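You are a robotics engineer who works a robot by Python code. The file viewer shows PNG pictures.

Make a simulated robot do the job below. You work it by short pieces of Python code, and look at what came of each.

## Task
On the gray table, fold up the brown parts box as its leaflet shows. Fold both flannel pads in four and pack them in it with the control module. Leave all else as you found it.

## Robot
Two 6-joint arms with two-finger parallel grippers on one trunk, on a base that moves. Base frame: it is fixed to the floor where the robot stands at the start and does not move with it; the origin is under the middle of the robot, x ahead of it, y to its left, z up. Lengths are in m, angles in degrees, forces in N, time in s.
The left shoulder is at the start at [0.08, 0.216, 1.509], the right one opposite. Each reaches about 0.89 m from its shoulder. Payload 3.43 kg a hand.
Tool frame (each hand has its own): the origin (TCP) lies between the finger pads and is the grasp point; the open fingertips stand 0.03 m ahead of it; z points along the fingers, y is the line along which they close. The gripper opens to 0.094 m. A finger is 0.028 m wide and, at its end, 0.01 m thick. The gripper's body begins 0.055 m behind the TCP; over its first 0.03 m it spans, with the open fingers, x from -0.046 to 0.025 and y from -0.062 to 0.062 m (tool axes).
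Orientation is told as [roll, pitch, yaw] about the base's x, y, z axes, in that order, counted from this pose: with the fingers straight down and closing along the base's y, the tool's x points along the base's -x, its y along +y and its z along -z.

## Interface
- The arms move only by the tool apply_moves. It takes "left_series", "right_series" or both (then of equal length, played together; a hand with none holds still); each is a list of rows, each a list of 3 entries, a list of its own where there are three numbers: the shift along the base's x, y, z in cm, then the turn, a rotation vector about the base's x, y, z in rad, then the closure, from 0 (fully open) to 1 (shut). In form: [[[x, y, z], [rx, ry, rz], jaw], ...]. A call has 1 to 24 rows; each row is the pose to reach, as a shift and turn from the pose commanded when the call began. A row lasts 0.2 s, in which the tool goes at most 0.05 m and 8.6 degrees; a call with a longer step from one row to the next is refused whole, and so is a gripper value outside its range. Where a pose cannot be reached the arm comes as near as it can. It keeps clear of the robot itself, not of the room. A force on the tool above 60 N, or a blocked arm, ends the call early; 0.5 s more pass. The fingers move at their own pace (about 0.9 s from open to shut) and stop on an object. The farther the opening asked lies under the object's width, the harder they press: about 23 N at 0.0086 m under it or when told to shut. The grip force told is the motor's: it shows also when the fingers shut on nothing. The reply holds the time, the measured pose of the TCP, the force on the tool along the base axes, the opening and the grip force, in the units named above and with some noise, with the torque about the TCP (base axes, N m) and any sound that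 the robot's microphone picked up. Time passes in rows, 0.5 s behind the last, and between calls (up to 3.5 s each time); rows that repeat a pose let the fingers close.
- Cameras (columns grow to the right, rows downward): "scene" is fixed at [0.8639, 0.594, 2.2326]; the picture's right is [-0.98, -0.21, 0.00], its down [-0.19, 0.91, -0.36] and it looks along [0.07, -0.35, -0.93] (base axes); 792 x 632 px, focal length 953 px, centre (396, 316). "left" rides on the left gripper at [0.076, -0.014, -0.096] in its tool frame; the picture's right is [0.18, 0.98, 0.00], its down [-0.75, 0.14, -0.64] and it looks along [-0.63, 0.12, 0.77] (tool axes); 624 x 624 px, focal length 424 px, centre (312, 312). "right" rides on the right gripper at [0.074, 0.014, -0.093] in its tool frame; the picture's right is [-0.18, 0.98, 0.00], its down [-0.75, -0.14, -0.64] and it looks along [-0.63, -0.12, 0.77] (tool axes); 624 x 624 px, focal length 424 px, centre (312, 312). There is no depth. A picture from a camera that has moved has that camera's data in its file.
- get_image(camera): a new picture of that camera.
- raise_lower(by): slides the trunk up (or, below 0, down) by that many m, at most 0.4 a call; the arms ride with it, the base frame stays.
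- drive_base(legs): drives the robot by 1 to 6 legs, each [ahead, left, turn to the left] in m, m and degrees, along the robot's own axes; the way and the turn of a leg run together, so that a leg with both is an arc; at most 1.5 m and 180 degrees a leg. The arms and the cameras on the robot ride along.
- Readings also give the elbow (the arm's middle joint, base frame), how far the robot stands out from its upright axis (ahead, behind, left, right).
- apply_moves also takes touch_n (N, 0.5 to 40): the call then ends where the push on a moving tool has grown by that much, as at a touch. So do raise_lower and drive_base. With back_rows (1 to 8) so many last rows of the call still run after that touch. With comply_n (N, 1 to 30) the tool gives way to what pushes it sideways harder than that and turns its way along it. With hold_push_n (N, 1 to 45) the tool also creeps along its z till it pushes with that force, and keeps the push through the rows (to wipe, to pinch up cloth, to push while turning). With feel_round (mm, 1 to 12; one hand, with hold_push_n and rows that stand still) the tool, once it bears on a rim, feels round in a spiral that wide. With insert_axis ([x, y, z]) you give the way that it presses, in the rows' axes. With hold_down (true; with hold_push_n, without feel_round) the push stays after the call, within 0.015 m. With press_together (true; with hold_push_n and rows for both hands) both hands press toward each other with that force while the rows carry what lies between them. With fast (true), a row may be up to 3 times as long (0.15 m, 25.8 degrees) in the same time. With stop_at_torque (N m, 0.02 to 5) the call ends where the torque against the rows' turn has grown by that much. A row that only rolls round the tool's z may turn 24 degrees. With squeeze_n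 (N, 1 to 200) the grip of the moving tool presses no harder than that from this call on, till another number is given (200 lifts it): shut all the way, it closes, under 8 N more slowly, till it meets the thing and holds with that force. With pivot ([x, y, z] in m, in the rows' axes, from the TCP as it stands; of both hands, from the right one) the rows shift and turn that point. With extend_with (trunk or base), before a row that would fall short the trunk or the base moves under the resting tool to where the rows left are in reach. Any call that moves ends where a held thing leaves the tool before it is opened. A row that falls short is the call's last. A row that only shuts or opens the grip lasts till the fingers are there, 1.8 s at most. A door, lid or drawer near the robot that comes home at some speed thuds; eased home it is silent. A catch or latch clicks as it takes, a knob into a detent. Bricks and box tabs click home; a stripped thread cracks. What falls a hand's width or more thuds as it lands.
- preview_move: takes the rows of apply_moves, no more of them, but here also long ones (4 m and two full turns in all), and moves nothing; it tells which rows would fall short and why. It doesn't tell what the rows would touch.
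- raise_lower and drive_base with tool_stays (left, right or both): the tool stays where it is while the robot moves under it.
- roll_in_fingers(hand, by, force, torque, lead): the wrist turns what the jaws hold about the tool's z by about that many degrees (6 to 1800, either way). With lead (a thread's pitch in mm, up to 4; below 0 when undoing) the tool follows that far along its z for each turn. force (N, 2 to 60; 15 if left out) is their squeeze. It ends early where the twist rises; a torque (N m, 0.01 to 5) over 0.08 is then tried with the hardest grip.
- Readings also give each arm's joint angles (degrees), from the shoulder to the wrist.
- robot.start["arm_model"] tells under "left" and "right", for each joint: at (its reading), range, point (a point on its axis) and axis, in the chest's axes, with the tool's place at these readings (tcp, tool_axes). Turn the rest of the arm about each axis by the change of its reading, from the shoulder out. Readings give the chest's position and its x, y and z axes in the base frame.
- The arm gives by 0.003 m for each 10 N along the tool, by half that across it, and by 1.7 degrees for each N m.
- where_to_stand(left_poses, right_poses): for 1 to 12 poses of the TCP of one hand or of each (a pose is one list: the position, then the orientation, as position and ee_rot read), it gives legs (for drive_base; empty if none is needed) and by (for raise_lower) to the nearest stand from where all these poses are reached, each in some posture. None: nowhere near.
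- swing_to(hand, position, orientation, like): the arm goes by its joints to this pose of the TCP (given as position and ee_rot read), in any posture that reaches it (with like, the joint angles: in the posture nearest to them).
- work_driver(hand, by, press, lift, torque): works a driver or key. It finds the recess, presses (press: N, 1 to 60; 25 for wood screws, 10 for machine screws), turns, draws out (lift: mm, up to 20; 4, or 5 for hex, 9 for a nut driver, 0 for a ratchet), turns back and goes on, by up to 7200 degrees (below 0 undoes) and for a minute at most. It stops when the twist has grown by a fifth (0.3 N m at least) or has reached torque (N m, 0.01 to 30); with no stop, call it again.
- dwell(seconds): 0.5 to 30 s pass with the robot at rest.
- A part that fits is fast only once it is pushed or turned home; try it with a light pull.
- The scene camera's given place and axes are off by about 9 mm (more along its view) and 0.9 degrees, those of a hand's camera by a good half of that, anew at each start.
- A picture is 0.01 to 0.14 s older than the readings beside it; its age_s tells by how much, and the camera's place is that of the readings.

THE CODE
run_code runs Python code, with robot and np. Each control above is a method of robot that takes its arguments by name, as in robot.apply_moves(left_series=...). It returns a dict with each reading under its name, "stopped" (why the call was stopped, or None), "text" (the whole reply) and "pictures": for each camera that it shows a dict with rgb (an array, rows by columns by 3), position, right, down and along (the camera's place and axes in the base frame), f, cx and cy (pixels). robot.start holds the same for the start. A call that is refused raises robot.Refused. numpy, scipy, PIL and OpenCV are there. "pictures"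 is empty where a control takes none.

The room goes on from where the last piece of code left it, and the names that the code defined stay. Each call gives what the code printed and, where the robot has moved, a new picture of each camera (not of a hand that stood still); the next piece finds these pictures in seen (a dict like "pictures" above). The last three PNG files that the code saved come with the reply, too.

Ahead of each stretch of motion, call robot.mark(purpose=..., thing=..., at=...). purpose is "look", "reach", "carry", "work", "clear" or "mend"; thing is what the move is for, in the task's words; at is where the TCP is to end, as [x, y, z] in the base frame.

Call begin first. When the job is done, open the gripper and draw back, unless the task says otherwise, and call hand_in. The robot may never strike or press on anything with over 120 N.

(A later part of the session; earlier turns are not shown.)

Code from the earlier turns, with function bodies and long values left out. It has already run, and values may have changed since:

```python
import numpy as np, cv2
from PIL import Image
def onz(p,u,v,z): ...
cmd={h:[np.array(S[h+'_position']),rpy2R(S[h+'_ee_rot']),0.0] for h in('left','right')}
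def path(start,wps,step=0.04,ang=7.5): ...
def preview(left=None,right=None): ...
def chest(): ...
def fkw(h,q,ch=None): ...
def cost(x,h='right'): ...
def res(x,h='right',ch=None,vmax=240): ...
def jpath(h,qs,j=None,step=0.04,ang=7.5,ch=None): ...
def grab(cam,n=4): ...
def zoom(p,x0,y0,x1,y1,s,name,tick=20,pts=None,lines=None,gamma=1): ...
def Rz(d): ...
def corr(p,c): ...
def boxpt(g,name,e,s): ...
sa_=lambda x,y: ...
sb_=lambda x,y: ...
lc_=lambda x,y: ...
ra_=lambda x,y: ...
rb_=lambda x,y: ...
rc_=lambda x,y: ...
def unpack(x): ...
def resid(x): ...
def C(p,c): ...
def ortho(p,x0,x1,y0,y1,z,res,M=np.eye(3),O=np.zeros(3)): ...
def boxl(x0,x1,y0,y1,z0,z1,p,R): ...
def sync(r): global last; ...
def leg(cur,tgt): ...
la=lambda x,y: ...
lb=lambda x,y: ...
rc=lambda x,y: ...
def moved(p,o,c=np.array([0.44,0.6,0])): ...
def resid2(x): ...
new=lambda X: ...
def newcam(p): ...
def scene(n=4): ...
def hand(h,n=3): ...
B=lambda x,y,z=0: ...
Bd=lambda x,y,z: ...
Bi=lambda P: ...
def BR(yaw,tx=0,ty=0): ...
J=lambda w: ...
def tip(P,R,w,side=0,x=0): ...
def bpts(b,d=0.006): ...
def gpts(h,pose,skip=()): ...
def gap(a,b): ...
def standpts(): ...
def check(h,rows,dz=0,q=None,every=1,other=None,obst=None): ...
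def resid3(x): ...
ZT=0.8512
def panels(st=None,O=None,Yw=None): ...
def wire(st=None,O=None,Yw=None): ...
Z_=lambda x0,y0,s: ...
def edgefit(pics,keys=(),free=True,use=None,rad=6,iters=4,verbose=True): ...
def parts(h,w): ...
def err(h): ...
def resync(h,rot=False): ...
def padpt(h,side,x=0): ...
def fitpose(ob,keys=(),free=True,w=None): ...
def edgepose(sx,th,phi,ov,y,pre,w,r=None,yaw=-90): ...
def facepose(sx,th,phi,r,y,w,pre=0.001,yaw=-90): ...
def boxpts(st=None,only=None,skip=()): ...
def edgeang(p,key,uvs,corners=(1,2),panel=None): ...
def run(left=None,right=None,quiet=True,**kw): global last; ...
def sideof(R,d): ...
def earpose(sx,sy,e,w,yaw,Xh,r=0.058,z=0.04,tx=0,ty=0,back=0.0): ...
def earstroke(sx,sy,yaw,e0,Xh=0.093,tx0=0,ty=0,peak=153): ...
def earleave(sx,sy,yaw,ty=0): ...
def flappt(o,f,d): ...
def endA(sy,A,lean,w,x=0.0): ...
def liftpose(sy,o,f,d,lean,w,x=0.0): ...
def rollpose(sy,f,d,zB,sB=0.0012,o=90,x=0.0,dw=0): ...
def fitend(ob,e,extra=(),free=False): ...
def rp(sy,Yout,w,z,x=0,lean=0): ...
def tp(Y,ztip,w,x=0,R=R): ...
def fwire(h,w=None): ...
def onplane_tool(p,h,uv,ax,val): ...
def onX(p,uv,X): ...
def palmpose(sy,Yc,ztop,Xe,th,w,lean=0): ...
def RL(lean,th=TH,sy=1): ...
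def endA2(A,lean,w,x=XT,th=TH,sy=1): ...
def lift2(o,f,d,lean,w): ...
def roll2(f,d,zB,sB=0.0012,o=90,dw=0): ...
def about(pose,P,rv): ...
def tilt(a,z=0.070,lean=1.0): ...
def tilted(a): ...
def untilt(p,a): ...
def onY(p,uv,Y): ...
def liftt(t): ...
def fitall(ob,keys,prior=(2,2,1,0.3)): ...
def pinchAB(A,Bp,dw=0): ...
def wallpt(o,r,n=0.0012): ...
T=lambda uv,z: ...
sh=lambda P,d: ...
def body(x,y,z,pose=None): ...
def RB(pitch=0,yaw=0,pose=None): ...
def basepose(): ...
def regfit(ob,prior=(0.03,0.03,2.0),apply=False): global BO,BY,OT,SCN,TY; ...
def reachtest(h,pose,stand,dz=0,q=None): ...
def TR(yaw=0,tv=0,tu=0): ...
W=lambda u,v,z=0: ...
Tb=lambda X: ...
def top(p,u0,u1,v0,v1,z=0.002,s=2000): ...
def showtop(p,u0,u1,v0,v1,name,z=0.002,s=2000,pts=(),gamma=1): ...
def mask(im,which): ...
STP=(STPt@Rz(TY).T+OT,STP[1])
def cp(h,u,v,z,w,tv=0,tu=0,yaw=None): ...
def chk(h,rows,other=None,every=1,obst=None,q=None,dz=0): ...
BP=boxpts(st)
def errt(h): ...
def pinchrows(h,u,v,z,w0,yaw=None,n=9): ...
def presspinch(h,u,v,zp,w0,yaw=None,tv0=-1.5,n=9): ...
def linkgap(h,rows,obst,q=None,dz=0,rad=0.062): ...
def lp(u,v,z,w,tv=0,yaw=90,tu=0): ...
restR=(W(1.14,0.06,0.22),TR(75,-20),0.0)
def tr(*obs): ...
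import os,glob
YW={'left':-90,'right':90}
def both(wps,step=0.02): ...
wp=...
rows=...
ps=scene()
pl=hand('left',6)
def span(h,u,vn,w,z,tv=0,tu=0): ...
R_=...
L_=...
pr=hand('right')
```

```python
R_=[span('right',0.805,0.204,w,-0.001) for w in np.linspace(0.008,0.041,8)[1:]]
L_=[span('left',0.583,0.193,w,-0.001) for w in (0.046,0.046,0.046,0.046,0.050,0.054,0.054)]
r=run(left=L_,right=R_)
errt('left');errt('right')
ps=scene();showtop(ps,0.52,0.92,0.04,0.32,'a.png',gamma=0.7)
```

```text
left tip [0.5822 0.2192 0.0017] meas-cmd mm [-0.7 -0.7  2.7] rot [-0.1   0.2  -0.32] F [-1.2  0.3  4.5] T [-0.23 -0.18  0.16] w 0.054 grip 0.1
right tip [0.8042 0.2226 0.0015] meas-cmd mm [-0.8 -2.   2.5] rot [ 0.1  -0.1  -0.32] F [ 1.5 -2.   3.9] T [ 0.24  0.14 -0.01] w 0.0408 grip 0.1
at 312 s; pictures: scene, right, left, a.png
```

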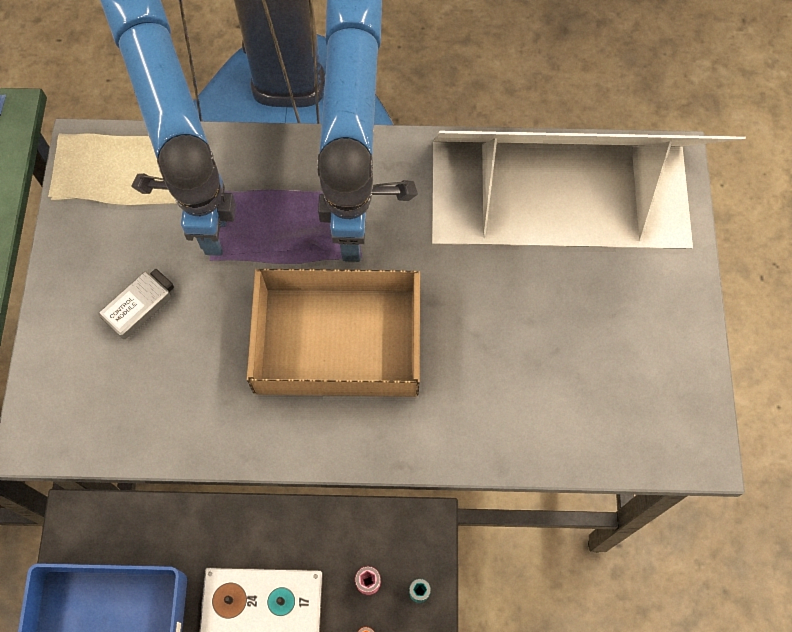

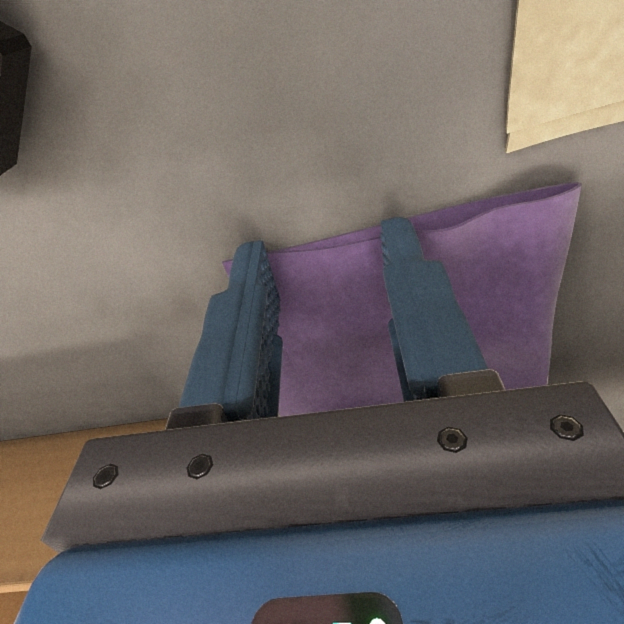

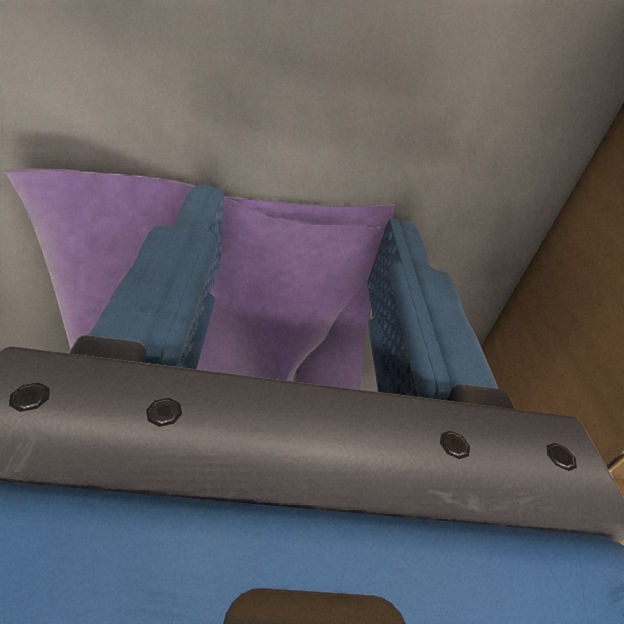

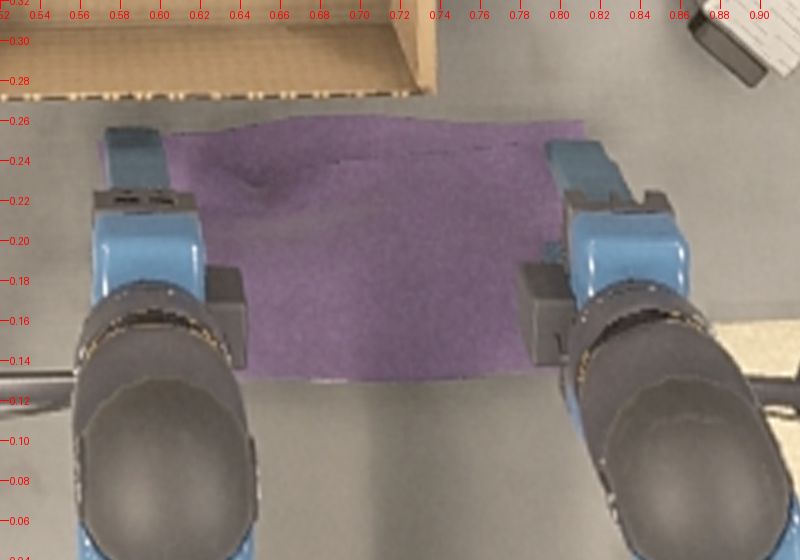

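```python
R_=[span('right',0.805+du,0.204+dv,0.041,z,tv) for du,dv,z,tv in((0,0,0.004,0),(0,0,0.014,-1),(0.003,-0.002,0.030,-3))]
L_=[span('left',0.583+du,0.193+dv,0.054,z,tv) for du,dv,z,tv in((0,0,0.004,0),(0,0,0.012,-1),(0.001,-0.001,0.024,-2))]
robot.mark(purpose='clear',thing='purple flannel pad',at=list(map(float,L_[-1][0])))
r=run(left=L_,right=R_)
errt('left');errt('right')
ps=scene();showtop(ps,0.52,0.92,0.04,0.32,'a.png',gamma=0.7)
pl=hand('left',6);zoom(pl,190,160,430,400,3,'b.png',gamma=0.7)
```

```text
left tip [0.5829 0.2185 0.0235] meas-cmd mm [-1.  -0.5 -0.5] rot [ 0.    0.2  -0.22] F [-1.7  0.1  0. ] T [ 0.03 -0.18  0.11] w 0.0543 grip 0.2
right tip [0.8076 0.2215 0.0297] meas-cmd mm [-0.5 -1.1 -0.3] rot [ 0.2  -0.2  -0.32] F [ 0.6 -1.  -0.2] T [ 0.13  0.06 -0.03] w 0.0411 grip 0.0
at 313 s; pictures: scene, right, left, a.png, b.png
```

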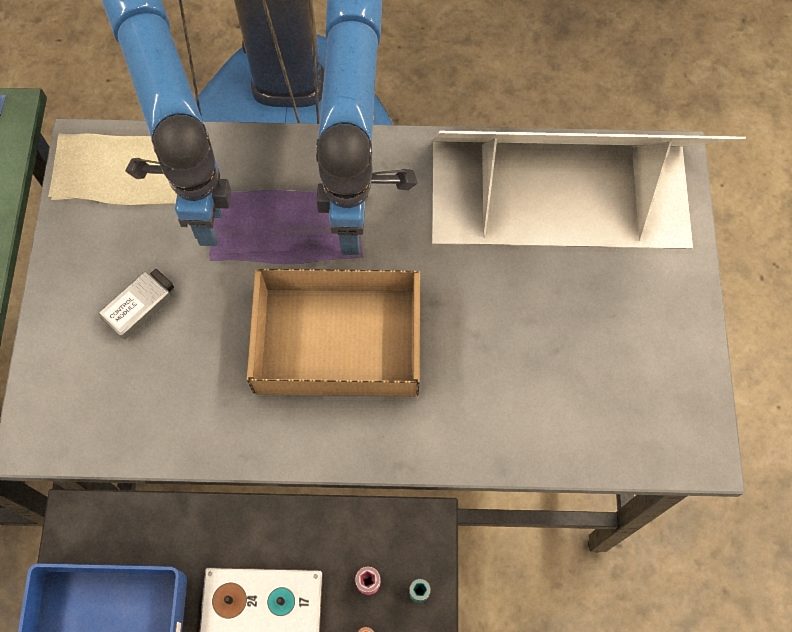

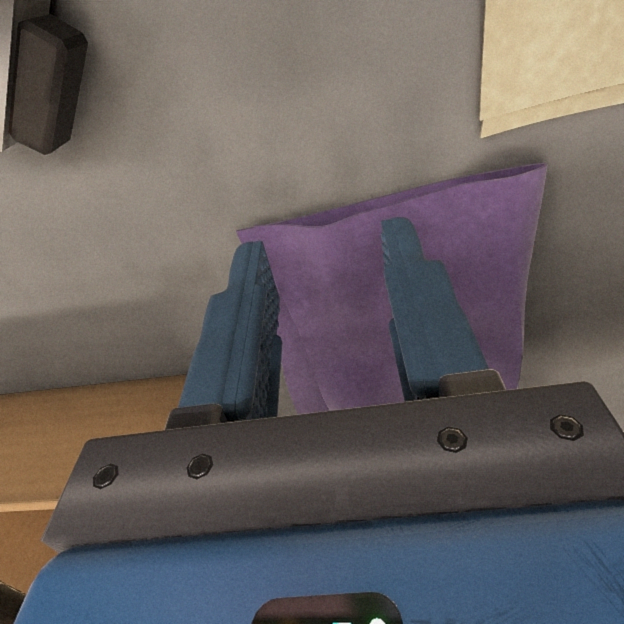

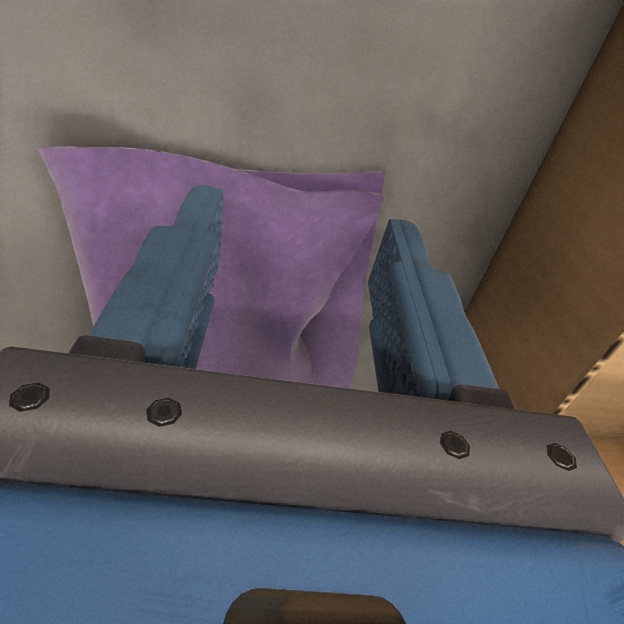

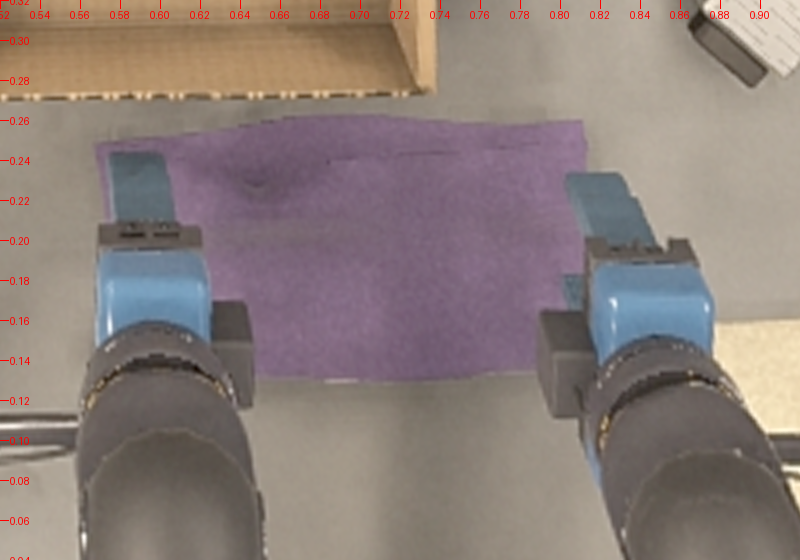

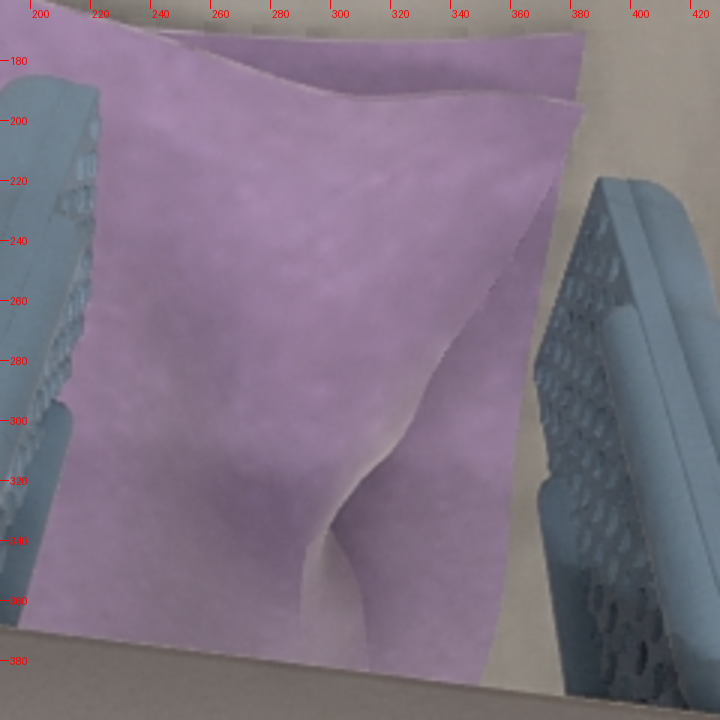

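```python
print(restR if 'restR' in globals() else None)
RREST=lp(1.15,0.10,0.15,0.041,tv=-25,yaw=90)
R_=path(cmd['right'],[lp(0.86,0.21,0.09,0.041,tv=-10,yaw=90),lp(1.0,0.16,0.14,0.041,tv=-20,yaw=90),RREST],step=0.034)
UC,VC,YC,W0=0.692,0.192,3,0.074
L_=path(cmd['left'],[lp(0.60,0.214,0.05,0.058,tv=-4,yaw=-80),lp(0.645,0.203,0.06,0.068,tv=-5,yaw=-40),lp(UC-0.004,VC,0.042,W0,tv=-3,yaw=YC-5),lp(UC,VC,0.025,W0,tv=-1.5,yaw=YC)],ang=8.2)
print(len(L_),len(R_))
chk('left',L_,other=R_,every=2,obst=BP);chk('right',R_,every=4)
preview(left=L_+[L_[-1]]*max(0,len(R_)-len(L_)),right=R_+[R_[-1]]*max(0,len(L_)-len(R_)))
```

```text
(array([ 1.7121, -0.0965,  1.0712]), array([[ 0.9931, -0.1018, -0.0578],
       [-0.0766, -0.9383,  0.3371],
       [-0.0885, -0.3304, -0.9397]]), 0.0)
13 13
0 [0.592 0.217 0.037] q[ -1.  22.  79.  -0. -98. -84.] e0.000 stand0.041 low0.035 other(0.14, 'blk', 'blk') box(0.046, 'F+', 'wF')
2 [0.609 0.212 0.052] q[  -3.   21.   84.   -0. -100.  -69.] e0.000 stand0.054 low0.049 other(0.156, 'blk', 'blk') box(0.048, 'F+', 'wF')
4 [0.627 0.207 0.056] q[  -5.   20.   85.   -0. -101.  -51.] e0.000 stand0.079 low0.053 other(0.19, 'wrist', 'blk') box(0.054, 'F+', 'wF')
6 [0.645 0.203 0.06 ] q[  -7.   20.   87.   -1. -102.  -33.] e0.000 stand0.115 low0.057 other(0.226, 'body', 'blk') box(0.064, 'F+', 'wF')
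8 [0.662 0.199 0.053] q[ -10.   20.   85.   -1. -101.  -16.] e0.000 stand0.145 low0.050 other(0.272, 'body', 'blk') box(0.074, 'F+', 'wF')
10 [0.679 0.194 0.046] q[ -12.   20.   84.   -1. -101.    2.] e0.000 stand0.161 low0.044 other(0.324, 'body', 'blk') box(0.09, 'F+', 'wF')
12 [0.692 0.192 0.025] q[-13.  21.  79.  -0. -98.  16.] e0.000 stand0.179 low0.025 other(0.376, 'body', 'blk') box(0.084, 'blk', 'wF')
0 [0.825 0.218 0.05 ] q[-22.  27.  73.  -2. -96. -69.] e0.000 stand0.318 low0.047
4 [0.916 0.19  0.11 ] q[ -13.   15.  102.   -3. -103.  -78.] e0.000 stand0.405 low0.103
8 [1.03  0.148 0.142] q[   2.    5.  120.    1. -104.  -92.] e0.000 stand0.52 low0.131
12 [1.15 0.1  0.15] q[  25.   -0.  126.   11. -103. -111.] e0.000 stand0.644 low0.137
every row is in reach
at 313 s; pictures: scene
```

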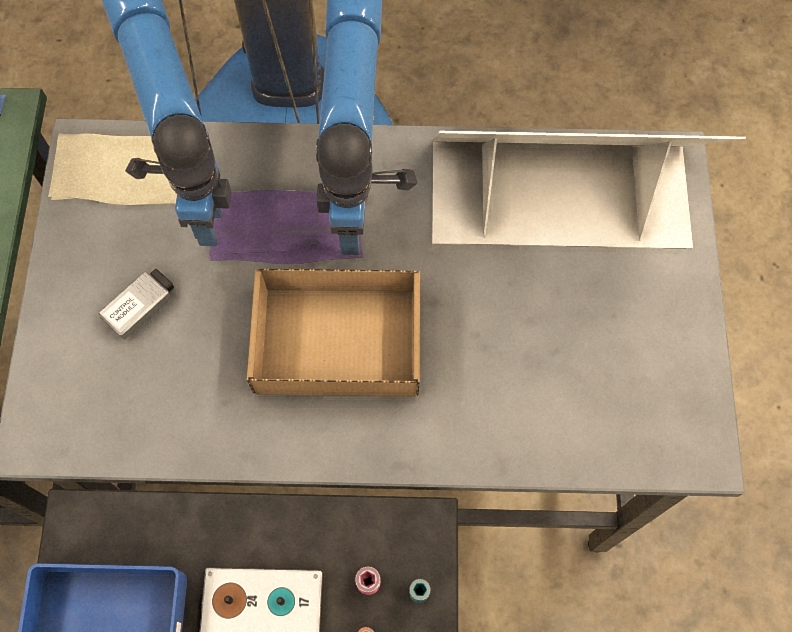

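```python
L2=L_+[lp(UC,VC,z,W0,yaw=YC) for z in (0.011,0.004,0.0,-0.0012,-0.0015)]
robot.mark(purpose='reach',thing='purple flannel pad (second fold)',at=list(map(float,L2[-1][0])))
r=run(left=L2,right=R_)
errt('left')
ps=scene();showtop(ps,0.52,0.92,0.04,0.32,'a.png',gamma=0.7)
```

```text
left tip [0.6913 0.192  0.001 ] meas-cmd mm [-0.8 -0.   2.5] rot [ 0.11 -0.09 -0.02] F [-0.5 -0.8  7.5] T [-0.08  0.12  0.08] w 0.0743 grip 0.1
at 317 s; pictures: scene, right, left, a.png
```

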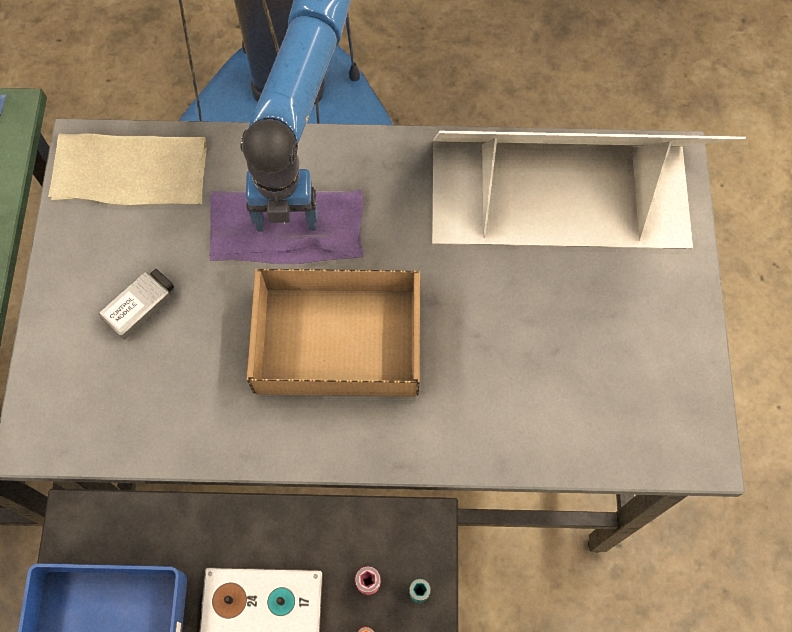

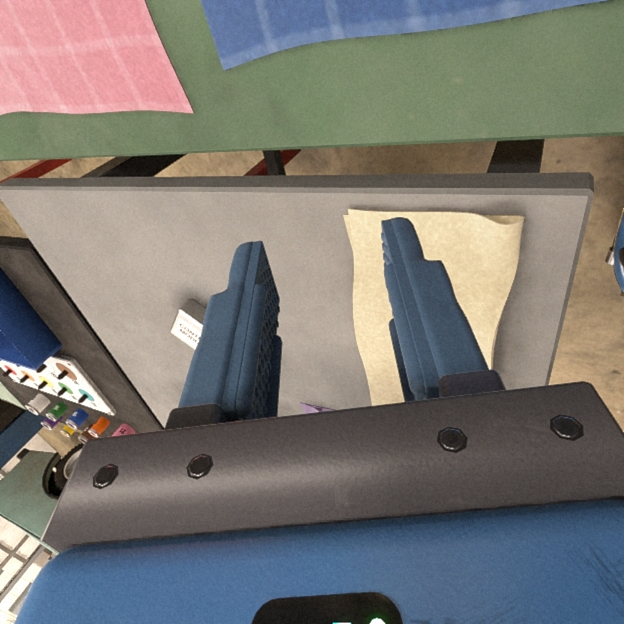

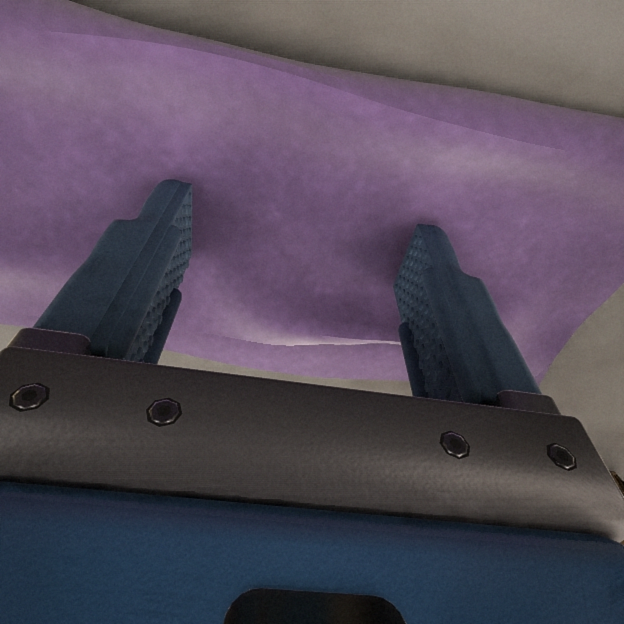

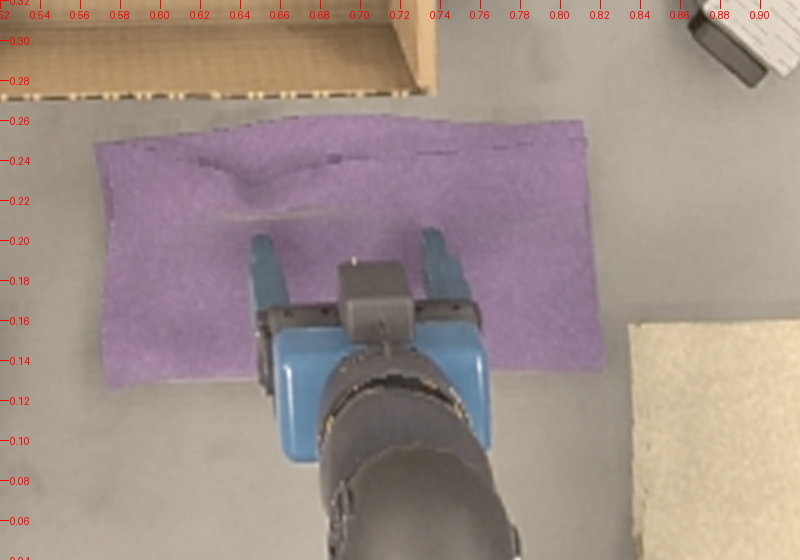

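```python
robot.mark(purpose='work',thing='purple flannel pad (pinch both layers)',at=list(map(float,L2[-1][0])))
rows=[lp(UC,VC,-0.0016,w,yaw=YC) for w in np.linspace(W0,0.024,11)[1:]]
r=run(left=rows)
errt('left')
ps=scene();showtop(ps,0.52,0.92,0.04,0.32,'a.png',gamma=0.7)
pl=hand('left',6);zoom(pl,130,0,490,400,2.5,'b.png',gamma=0.6)
```

```text
left tip [0.6922 0.1922 0.001 ] meas-cmd mm [0.1 0.  2.6] rot [ 0.3  -0.08 -0.22] F [-0.8  1.4  8.2] T [-0.22 -0.05  0.06] w 0.0239 grip 0.0
at 322 s; pictures: scene, left, a.png, b.png
```

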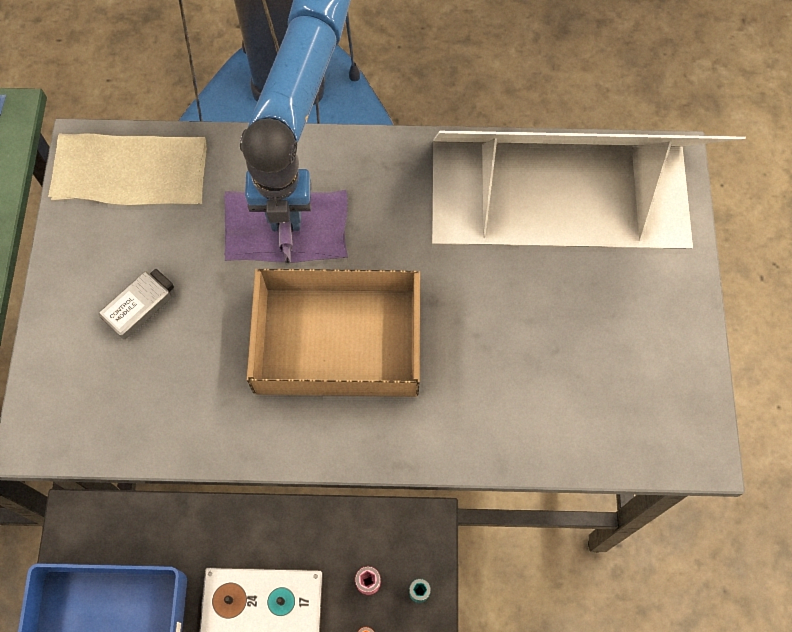

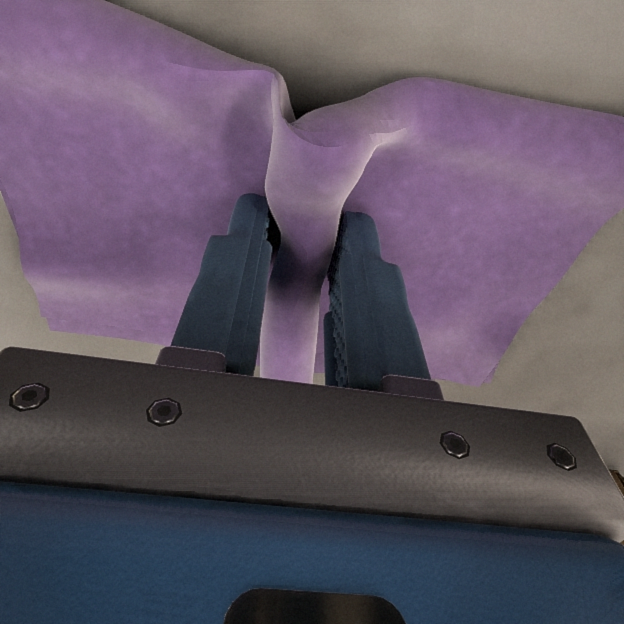

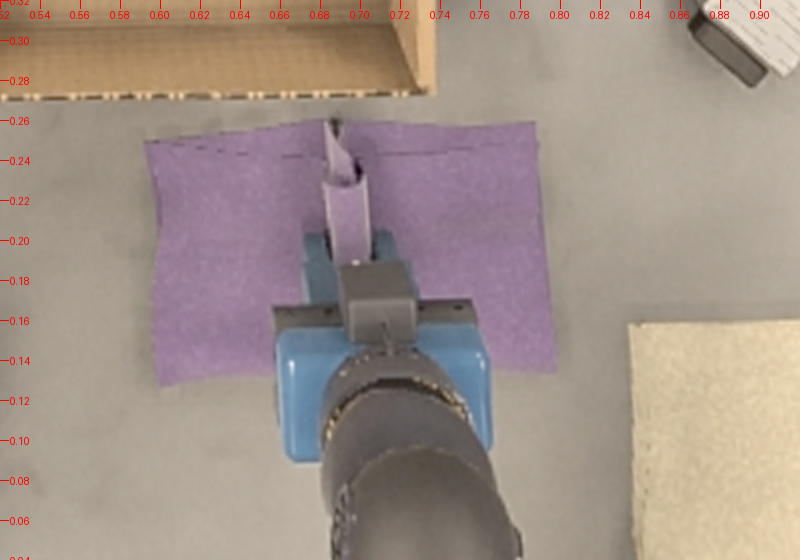

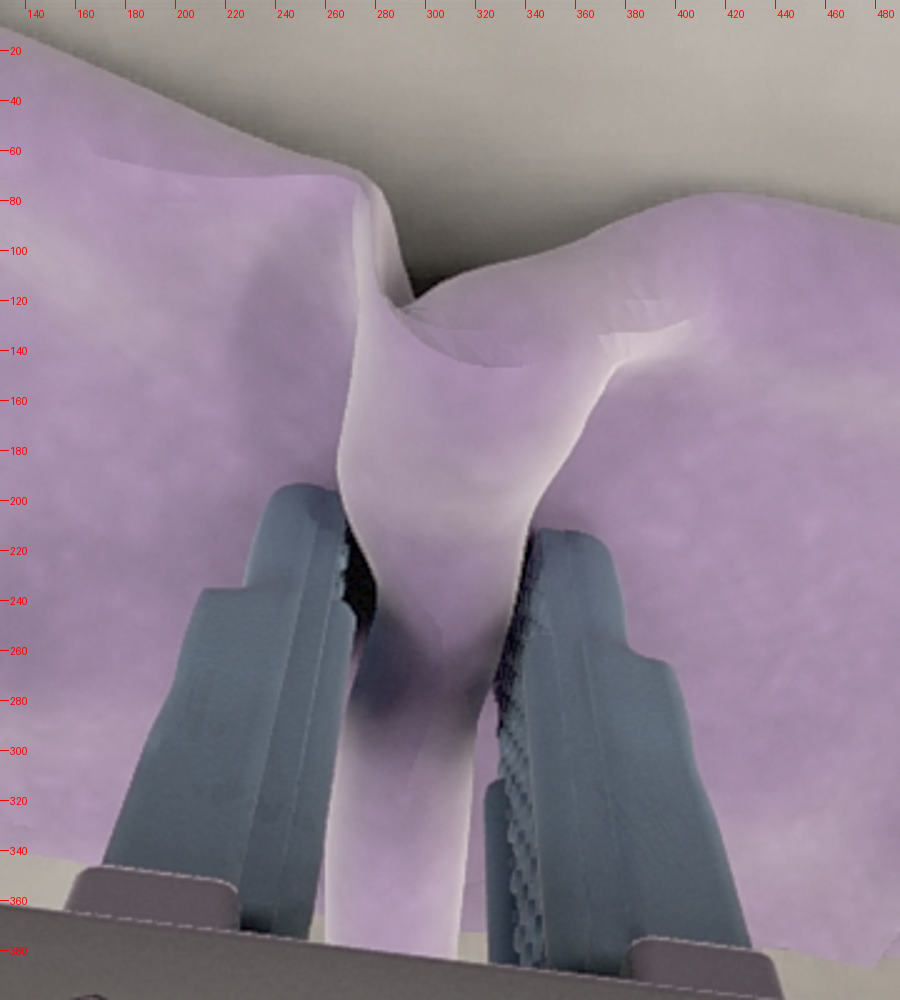

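```python
rows=[lp(UC,VC,z,w,yaw=YC) for w,z in((0.019,-0.0016),(0.014,-0.0014),(0.009,-0.001),(0.004,-0.0005),(0,0.0),(0,0.0008),(0,0.0016),(0,0.0022),(0,0.0026))]
r=run(left=rows)
errt('left')
ps=scene();showtop(ps,0.52,0.92,0.04,0.32,'a.png',gamma=0.7)
pl=hand('left',6);zoom(pl,130,0,490,400,2.5,'b.png',gamma=0.6)
```

```text
left tip [0.6922 0.1917 0.0034] meas-cmd mm [ 0.3 -0.4  0.8] rot [ 0.19  0.11 -0.02] F [-0.6 -1.2  2.2] T [ 0.33  0.21 -0.01] w 0.0106 grip 18.9
at 325 s; pictures: scene, left, a.png, b.png
```

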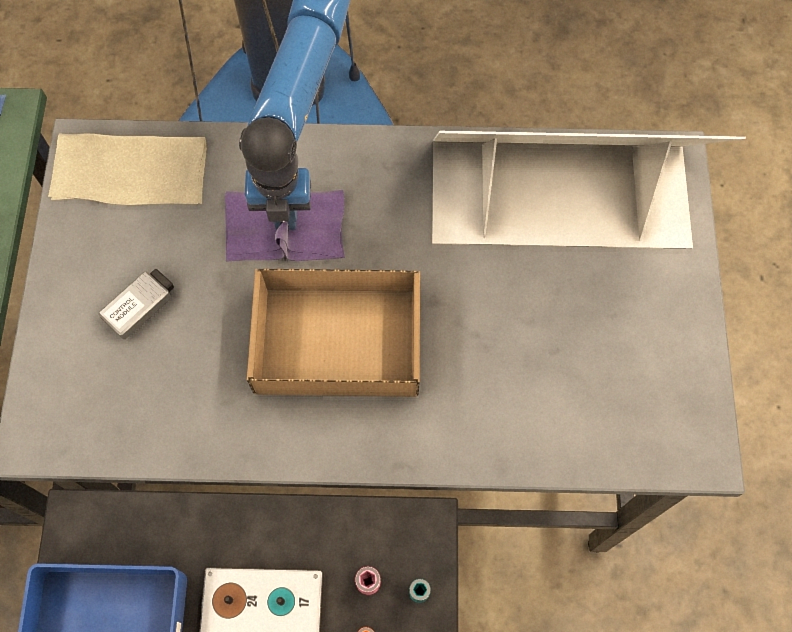

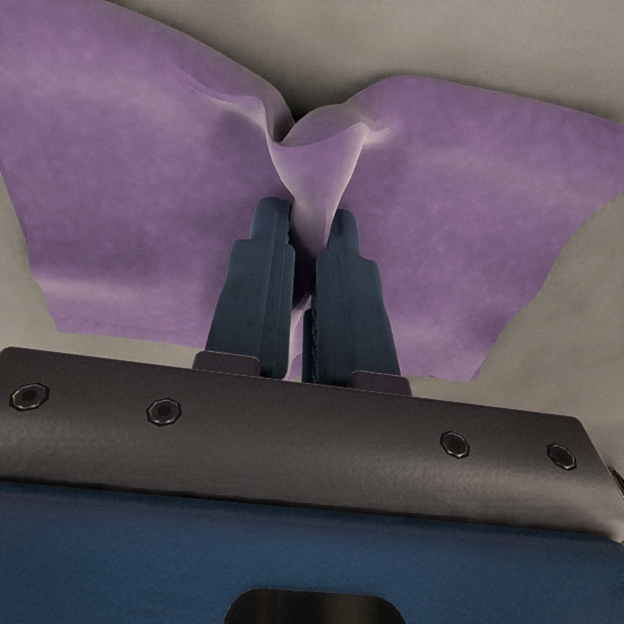

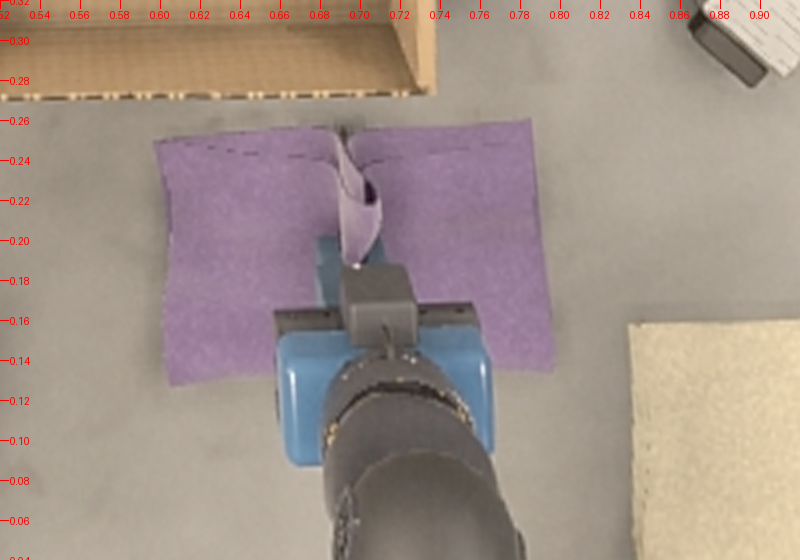

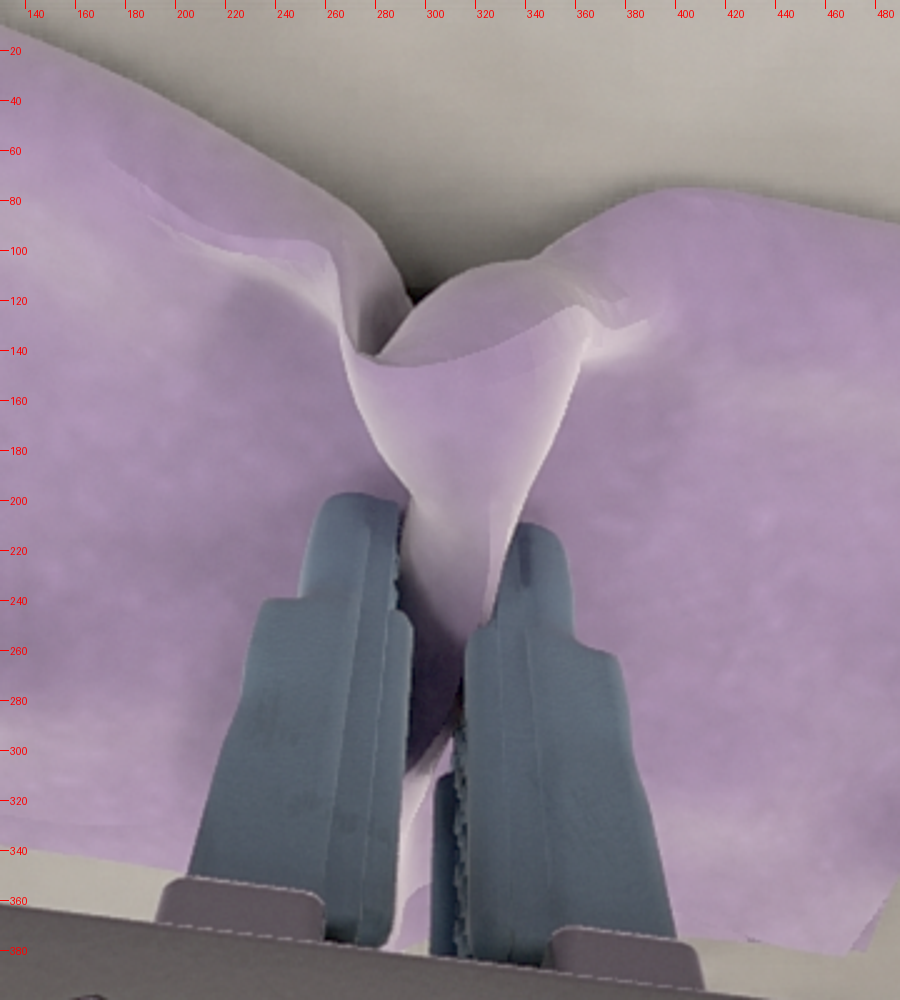

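```python
r=robot.dwell(seconds=1.0);last=r
errt('left')
pl=hand('left',6);zoom(pl,230,100,400,400,3.3,'b.png',gamma=0.5)
ps=scene(12);zoom(ps,255,200,315,270,12,'a.png',gamma=0.6)
```

```text
left tip [0.6921 0.1917 0.0034] meas-cmd mm [ 0.2 -0.4  0.8] rot [ 0.19  0.11 -0.02] F [-0.4 -1.2  2.3] T [ 0.33  0.2  -0.01] w 0.0107 grip 18.7
at 326 s; pictures: scene, b.png, a.png
```

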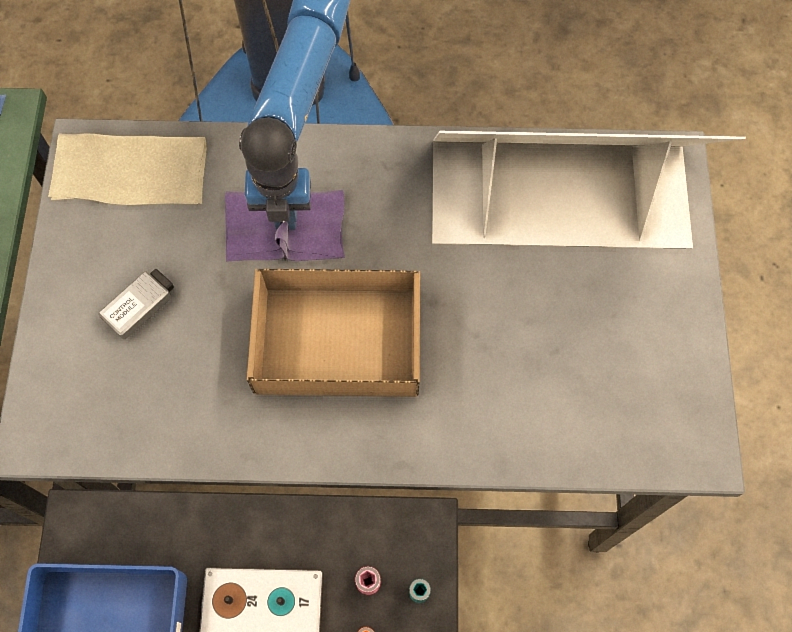

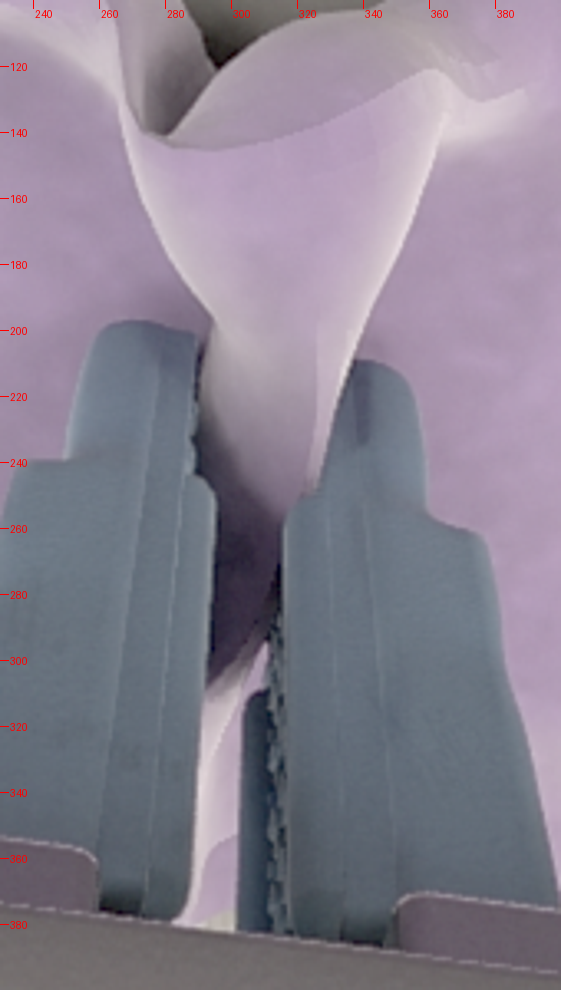

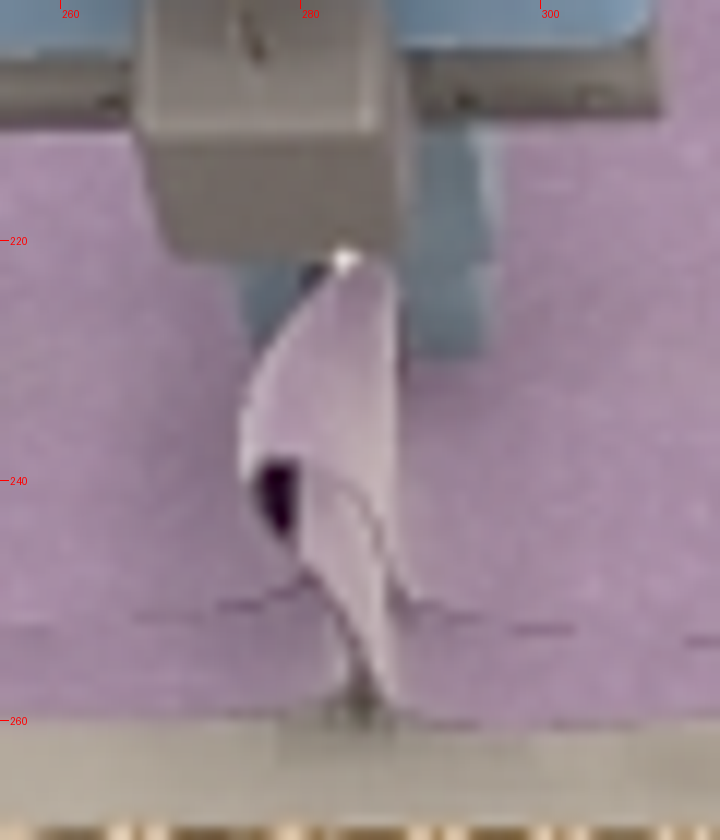

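```python
ps_a=ps
rows=[lp(UC,VC,z,0,yaw=YC) for z in (0.004,0.006,0.008,0.011,0.014,0.017,0.020)]
robot.mark(purpose='work',thing='purple flannel pad (second fold)',at=list(map(float,rows[-1][0])))
r=run(left=rows)
errt('left')
ps=scene(12)
zoom(ps_a,215,180,355,270,6,'a.png',gamma=0.6);zoom(ps,215,180,355,270,6,'b.png',gamma=0.6)
Image.fromarray(np.vstack([np.array(Image.open('a.png')),np.array(Image.open('b.png'))])).save('c.png');os.remove('a.png');os.remove('b.png')
```

```text
left tip [0.6915 0.1922 0.0198] meas-cmd mm [-0.5  0.1 -0.2] rot [ 0.19  0.11 -0.02] F [-0.7  0.3 -0.3] T [ 0.06  0.01 -0.08] w 0.01 grip 17.4
at 327 s; pictures: scene, left, c.png
```

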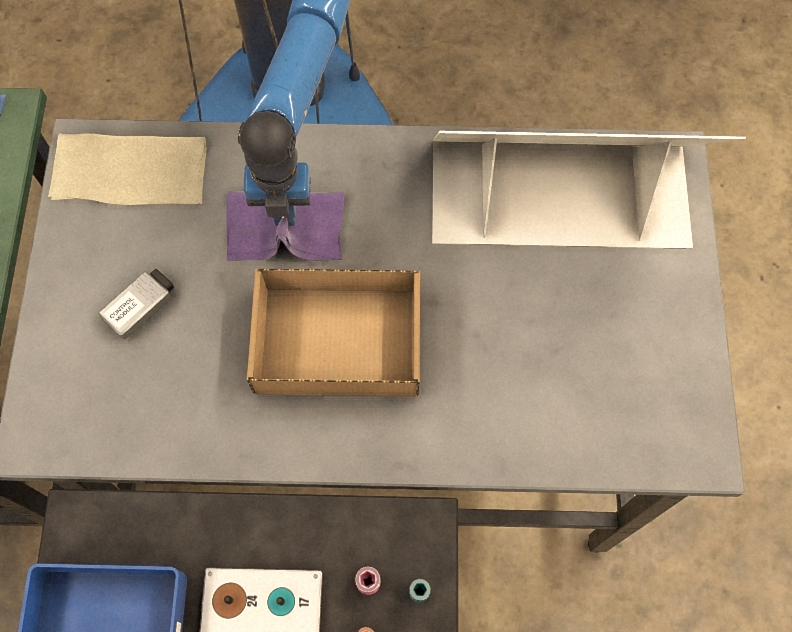

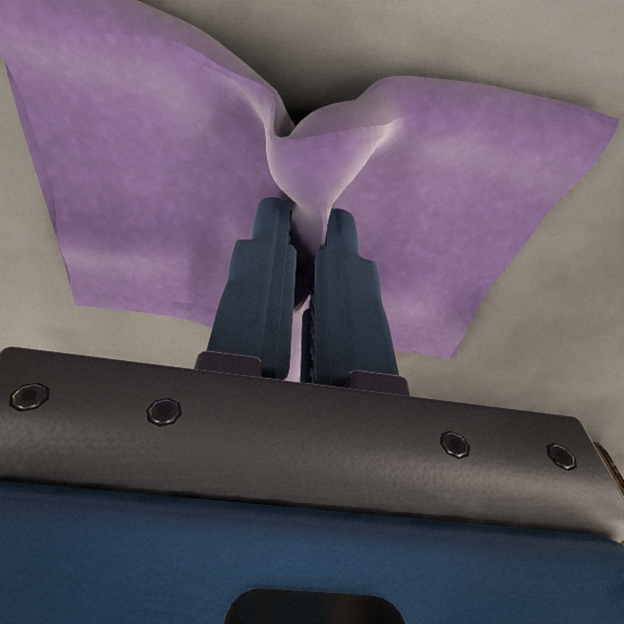

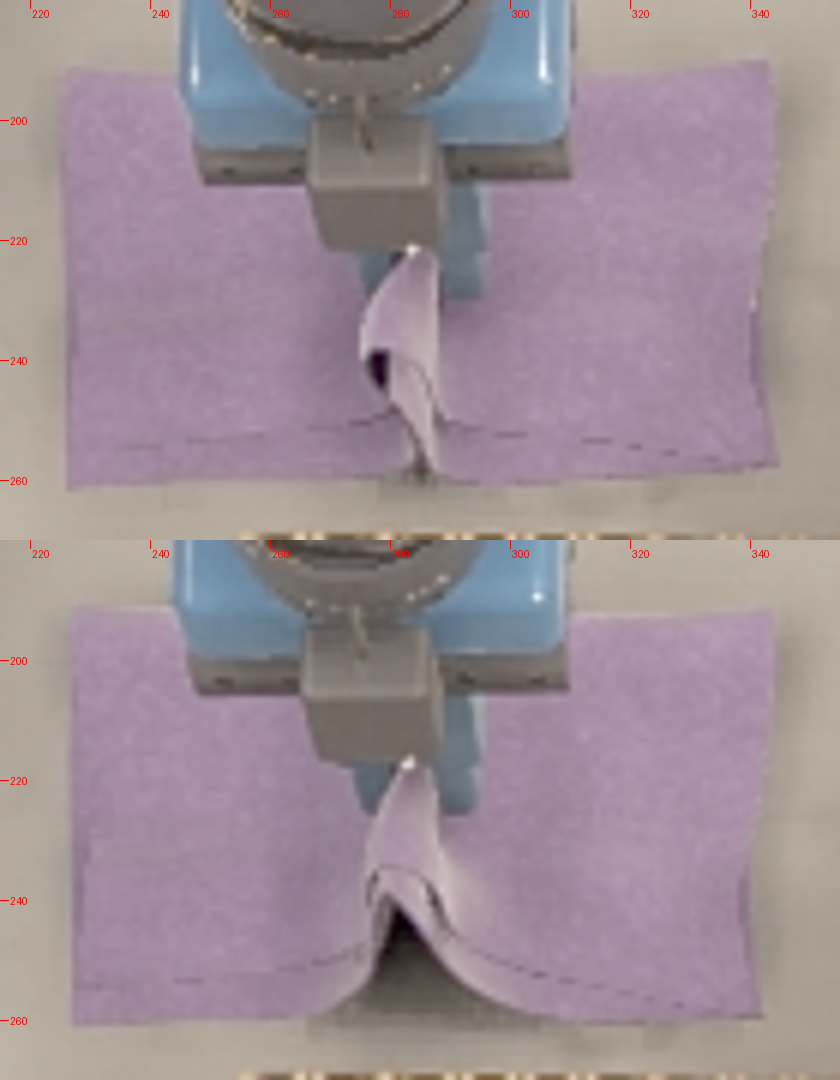

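```python
rows=[lp(UC,VC,z,0,yaw=YC,tv=tv) for z,tv in ((0.027,0),(0.036,-0.5),(0.046,-1),(0.056,-1.5),(0.066,-2))]
r=run(left=rows)
errt('left')
ps=scene(12)
zoom(ps,215,170,355,270,6,'b.png',gamma=0.6)
```

```text
left tip [0.6919 0.1917 0.066 ] meas-cmd mm [-0.2 -0.3  0. ] rot [ 0.01 -0.19 -0.03] F [-1.3  1.   0.5] T [-0.06 -0.28 -0.26] w 0.01 grip 17.0
at 329 s; pictures: scene, left, b.png
```

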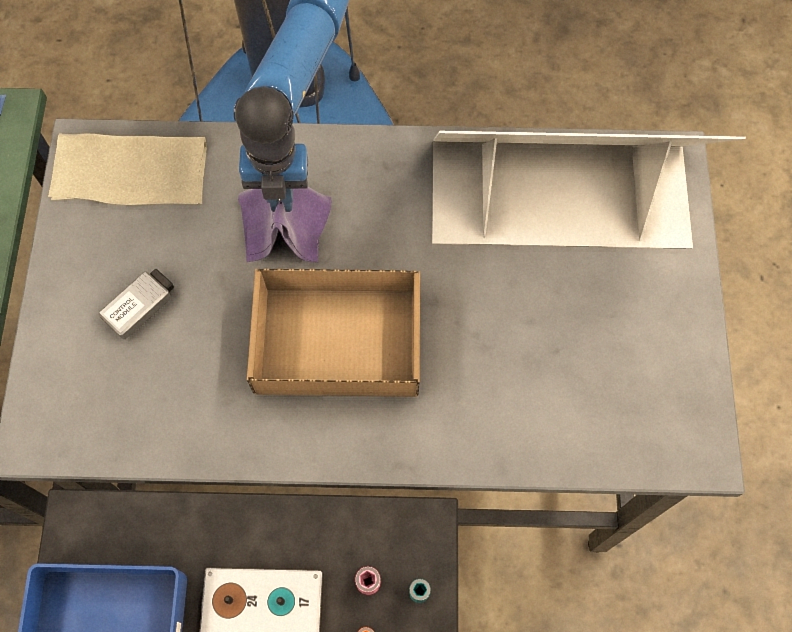

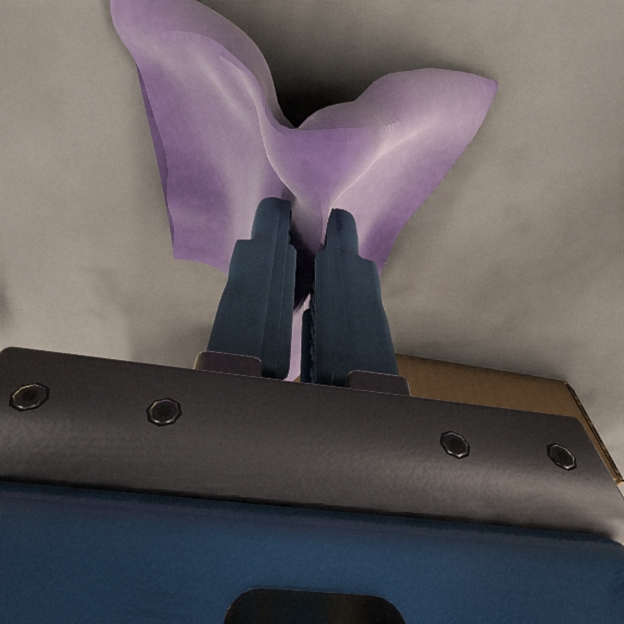

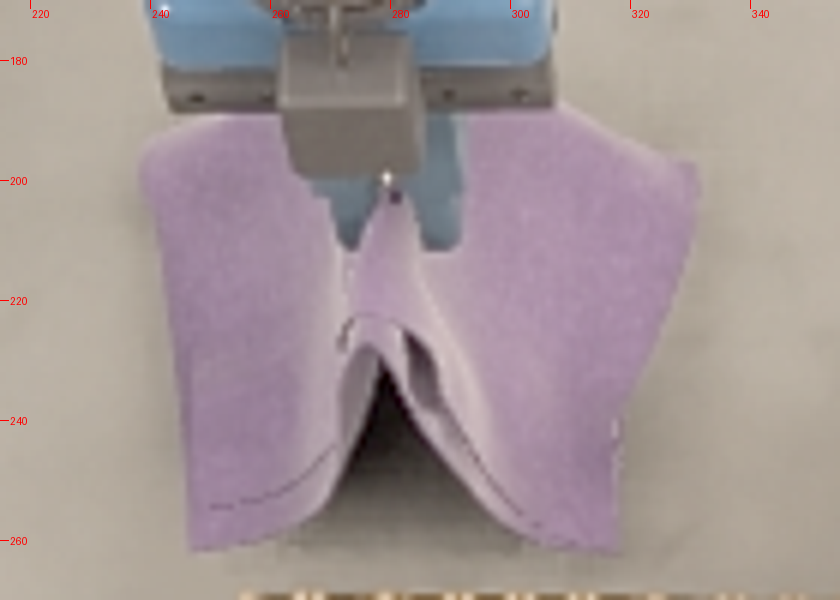

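```python
rows=path(cmd['left'],[lp(UC,VC,0.095,0,yaw=YC,tv=-6),lp(0.688,0.196,0.122,0,yaw=12,tv=-11),lp(0.675,0.21,0.15,0,yaw=40,tv=-17),lp(0.65,0.235,0.175,0,yaw=75,tv=-22)],step=0.016,ang=7.5)
chk('left',rows,every=3,obst=BP);print(len(rows))
robot.mark(purpose='carry',thing='purple flannel pad',at=list(map(float,lp(0.567,0.368,0.021,0,tv=-26)[0])))
r=run(left=rows)
errt('left')
ps=scene(12)
zoom(ps,235,160,375,280,6,'b.png',gamma=0.6)
```

```text
0 [0.692 0.192 0.08 ] q[ -13.   21.   89.   -1. -106.   16.] e0.000 stand0.176 low0.079 box(0.1, 'f-', 'wF')
3 [0.688 0.196 0.122] q[ -13.   19.   99.   -3. -107.   24.] e0.000 stand0.167 low0.119 box(0.108, 'f-', 'wF')
6 [0.678 0.207 0.143] q[ -12.   18.  103.   -3. -106.   44.] e0.000 stand0.156 low0.138 box(0.112, 'f-', 'wF')
9 [0.665 0.22  0.16 ] q[ -10.   19.  105.   -3. -105.   63.] e0.000 stand0.149 low0.155 box(0.117, 'f-', 'wF')
12 [0.65  0.235 0.175] q[  -9.   20.  106.   -3. -104.   82.] e0.000 stand0.137 low0.170 box(0.122, 'f-', 'wF')
13
left tip [0.6493 0.2353 0.1749] meas-cmd mm [-0.7  0.2 -0.1] rot [ 0.06 -0.08  0.12] F [-0.2 -0.2  1.1] T [-0.03 -0.15 -0.09] w 0.0035 grip 23.1
at 333 s; pictures: scene, left, b.png
```

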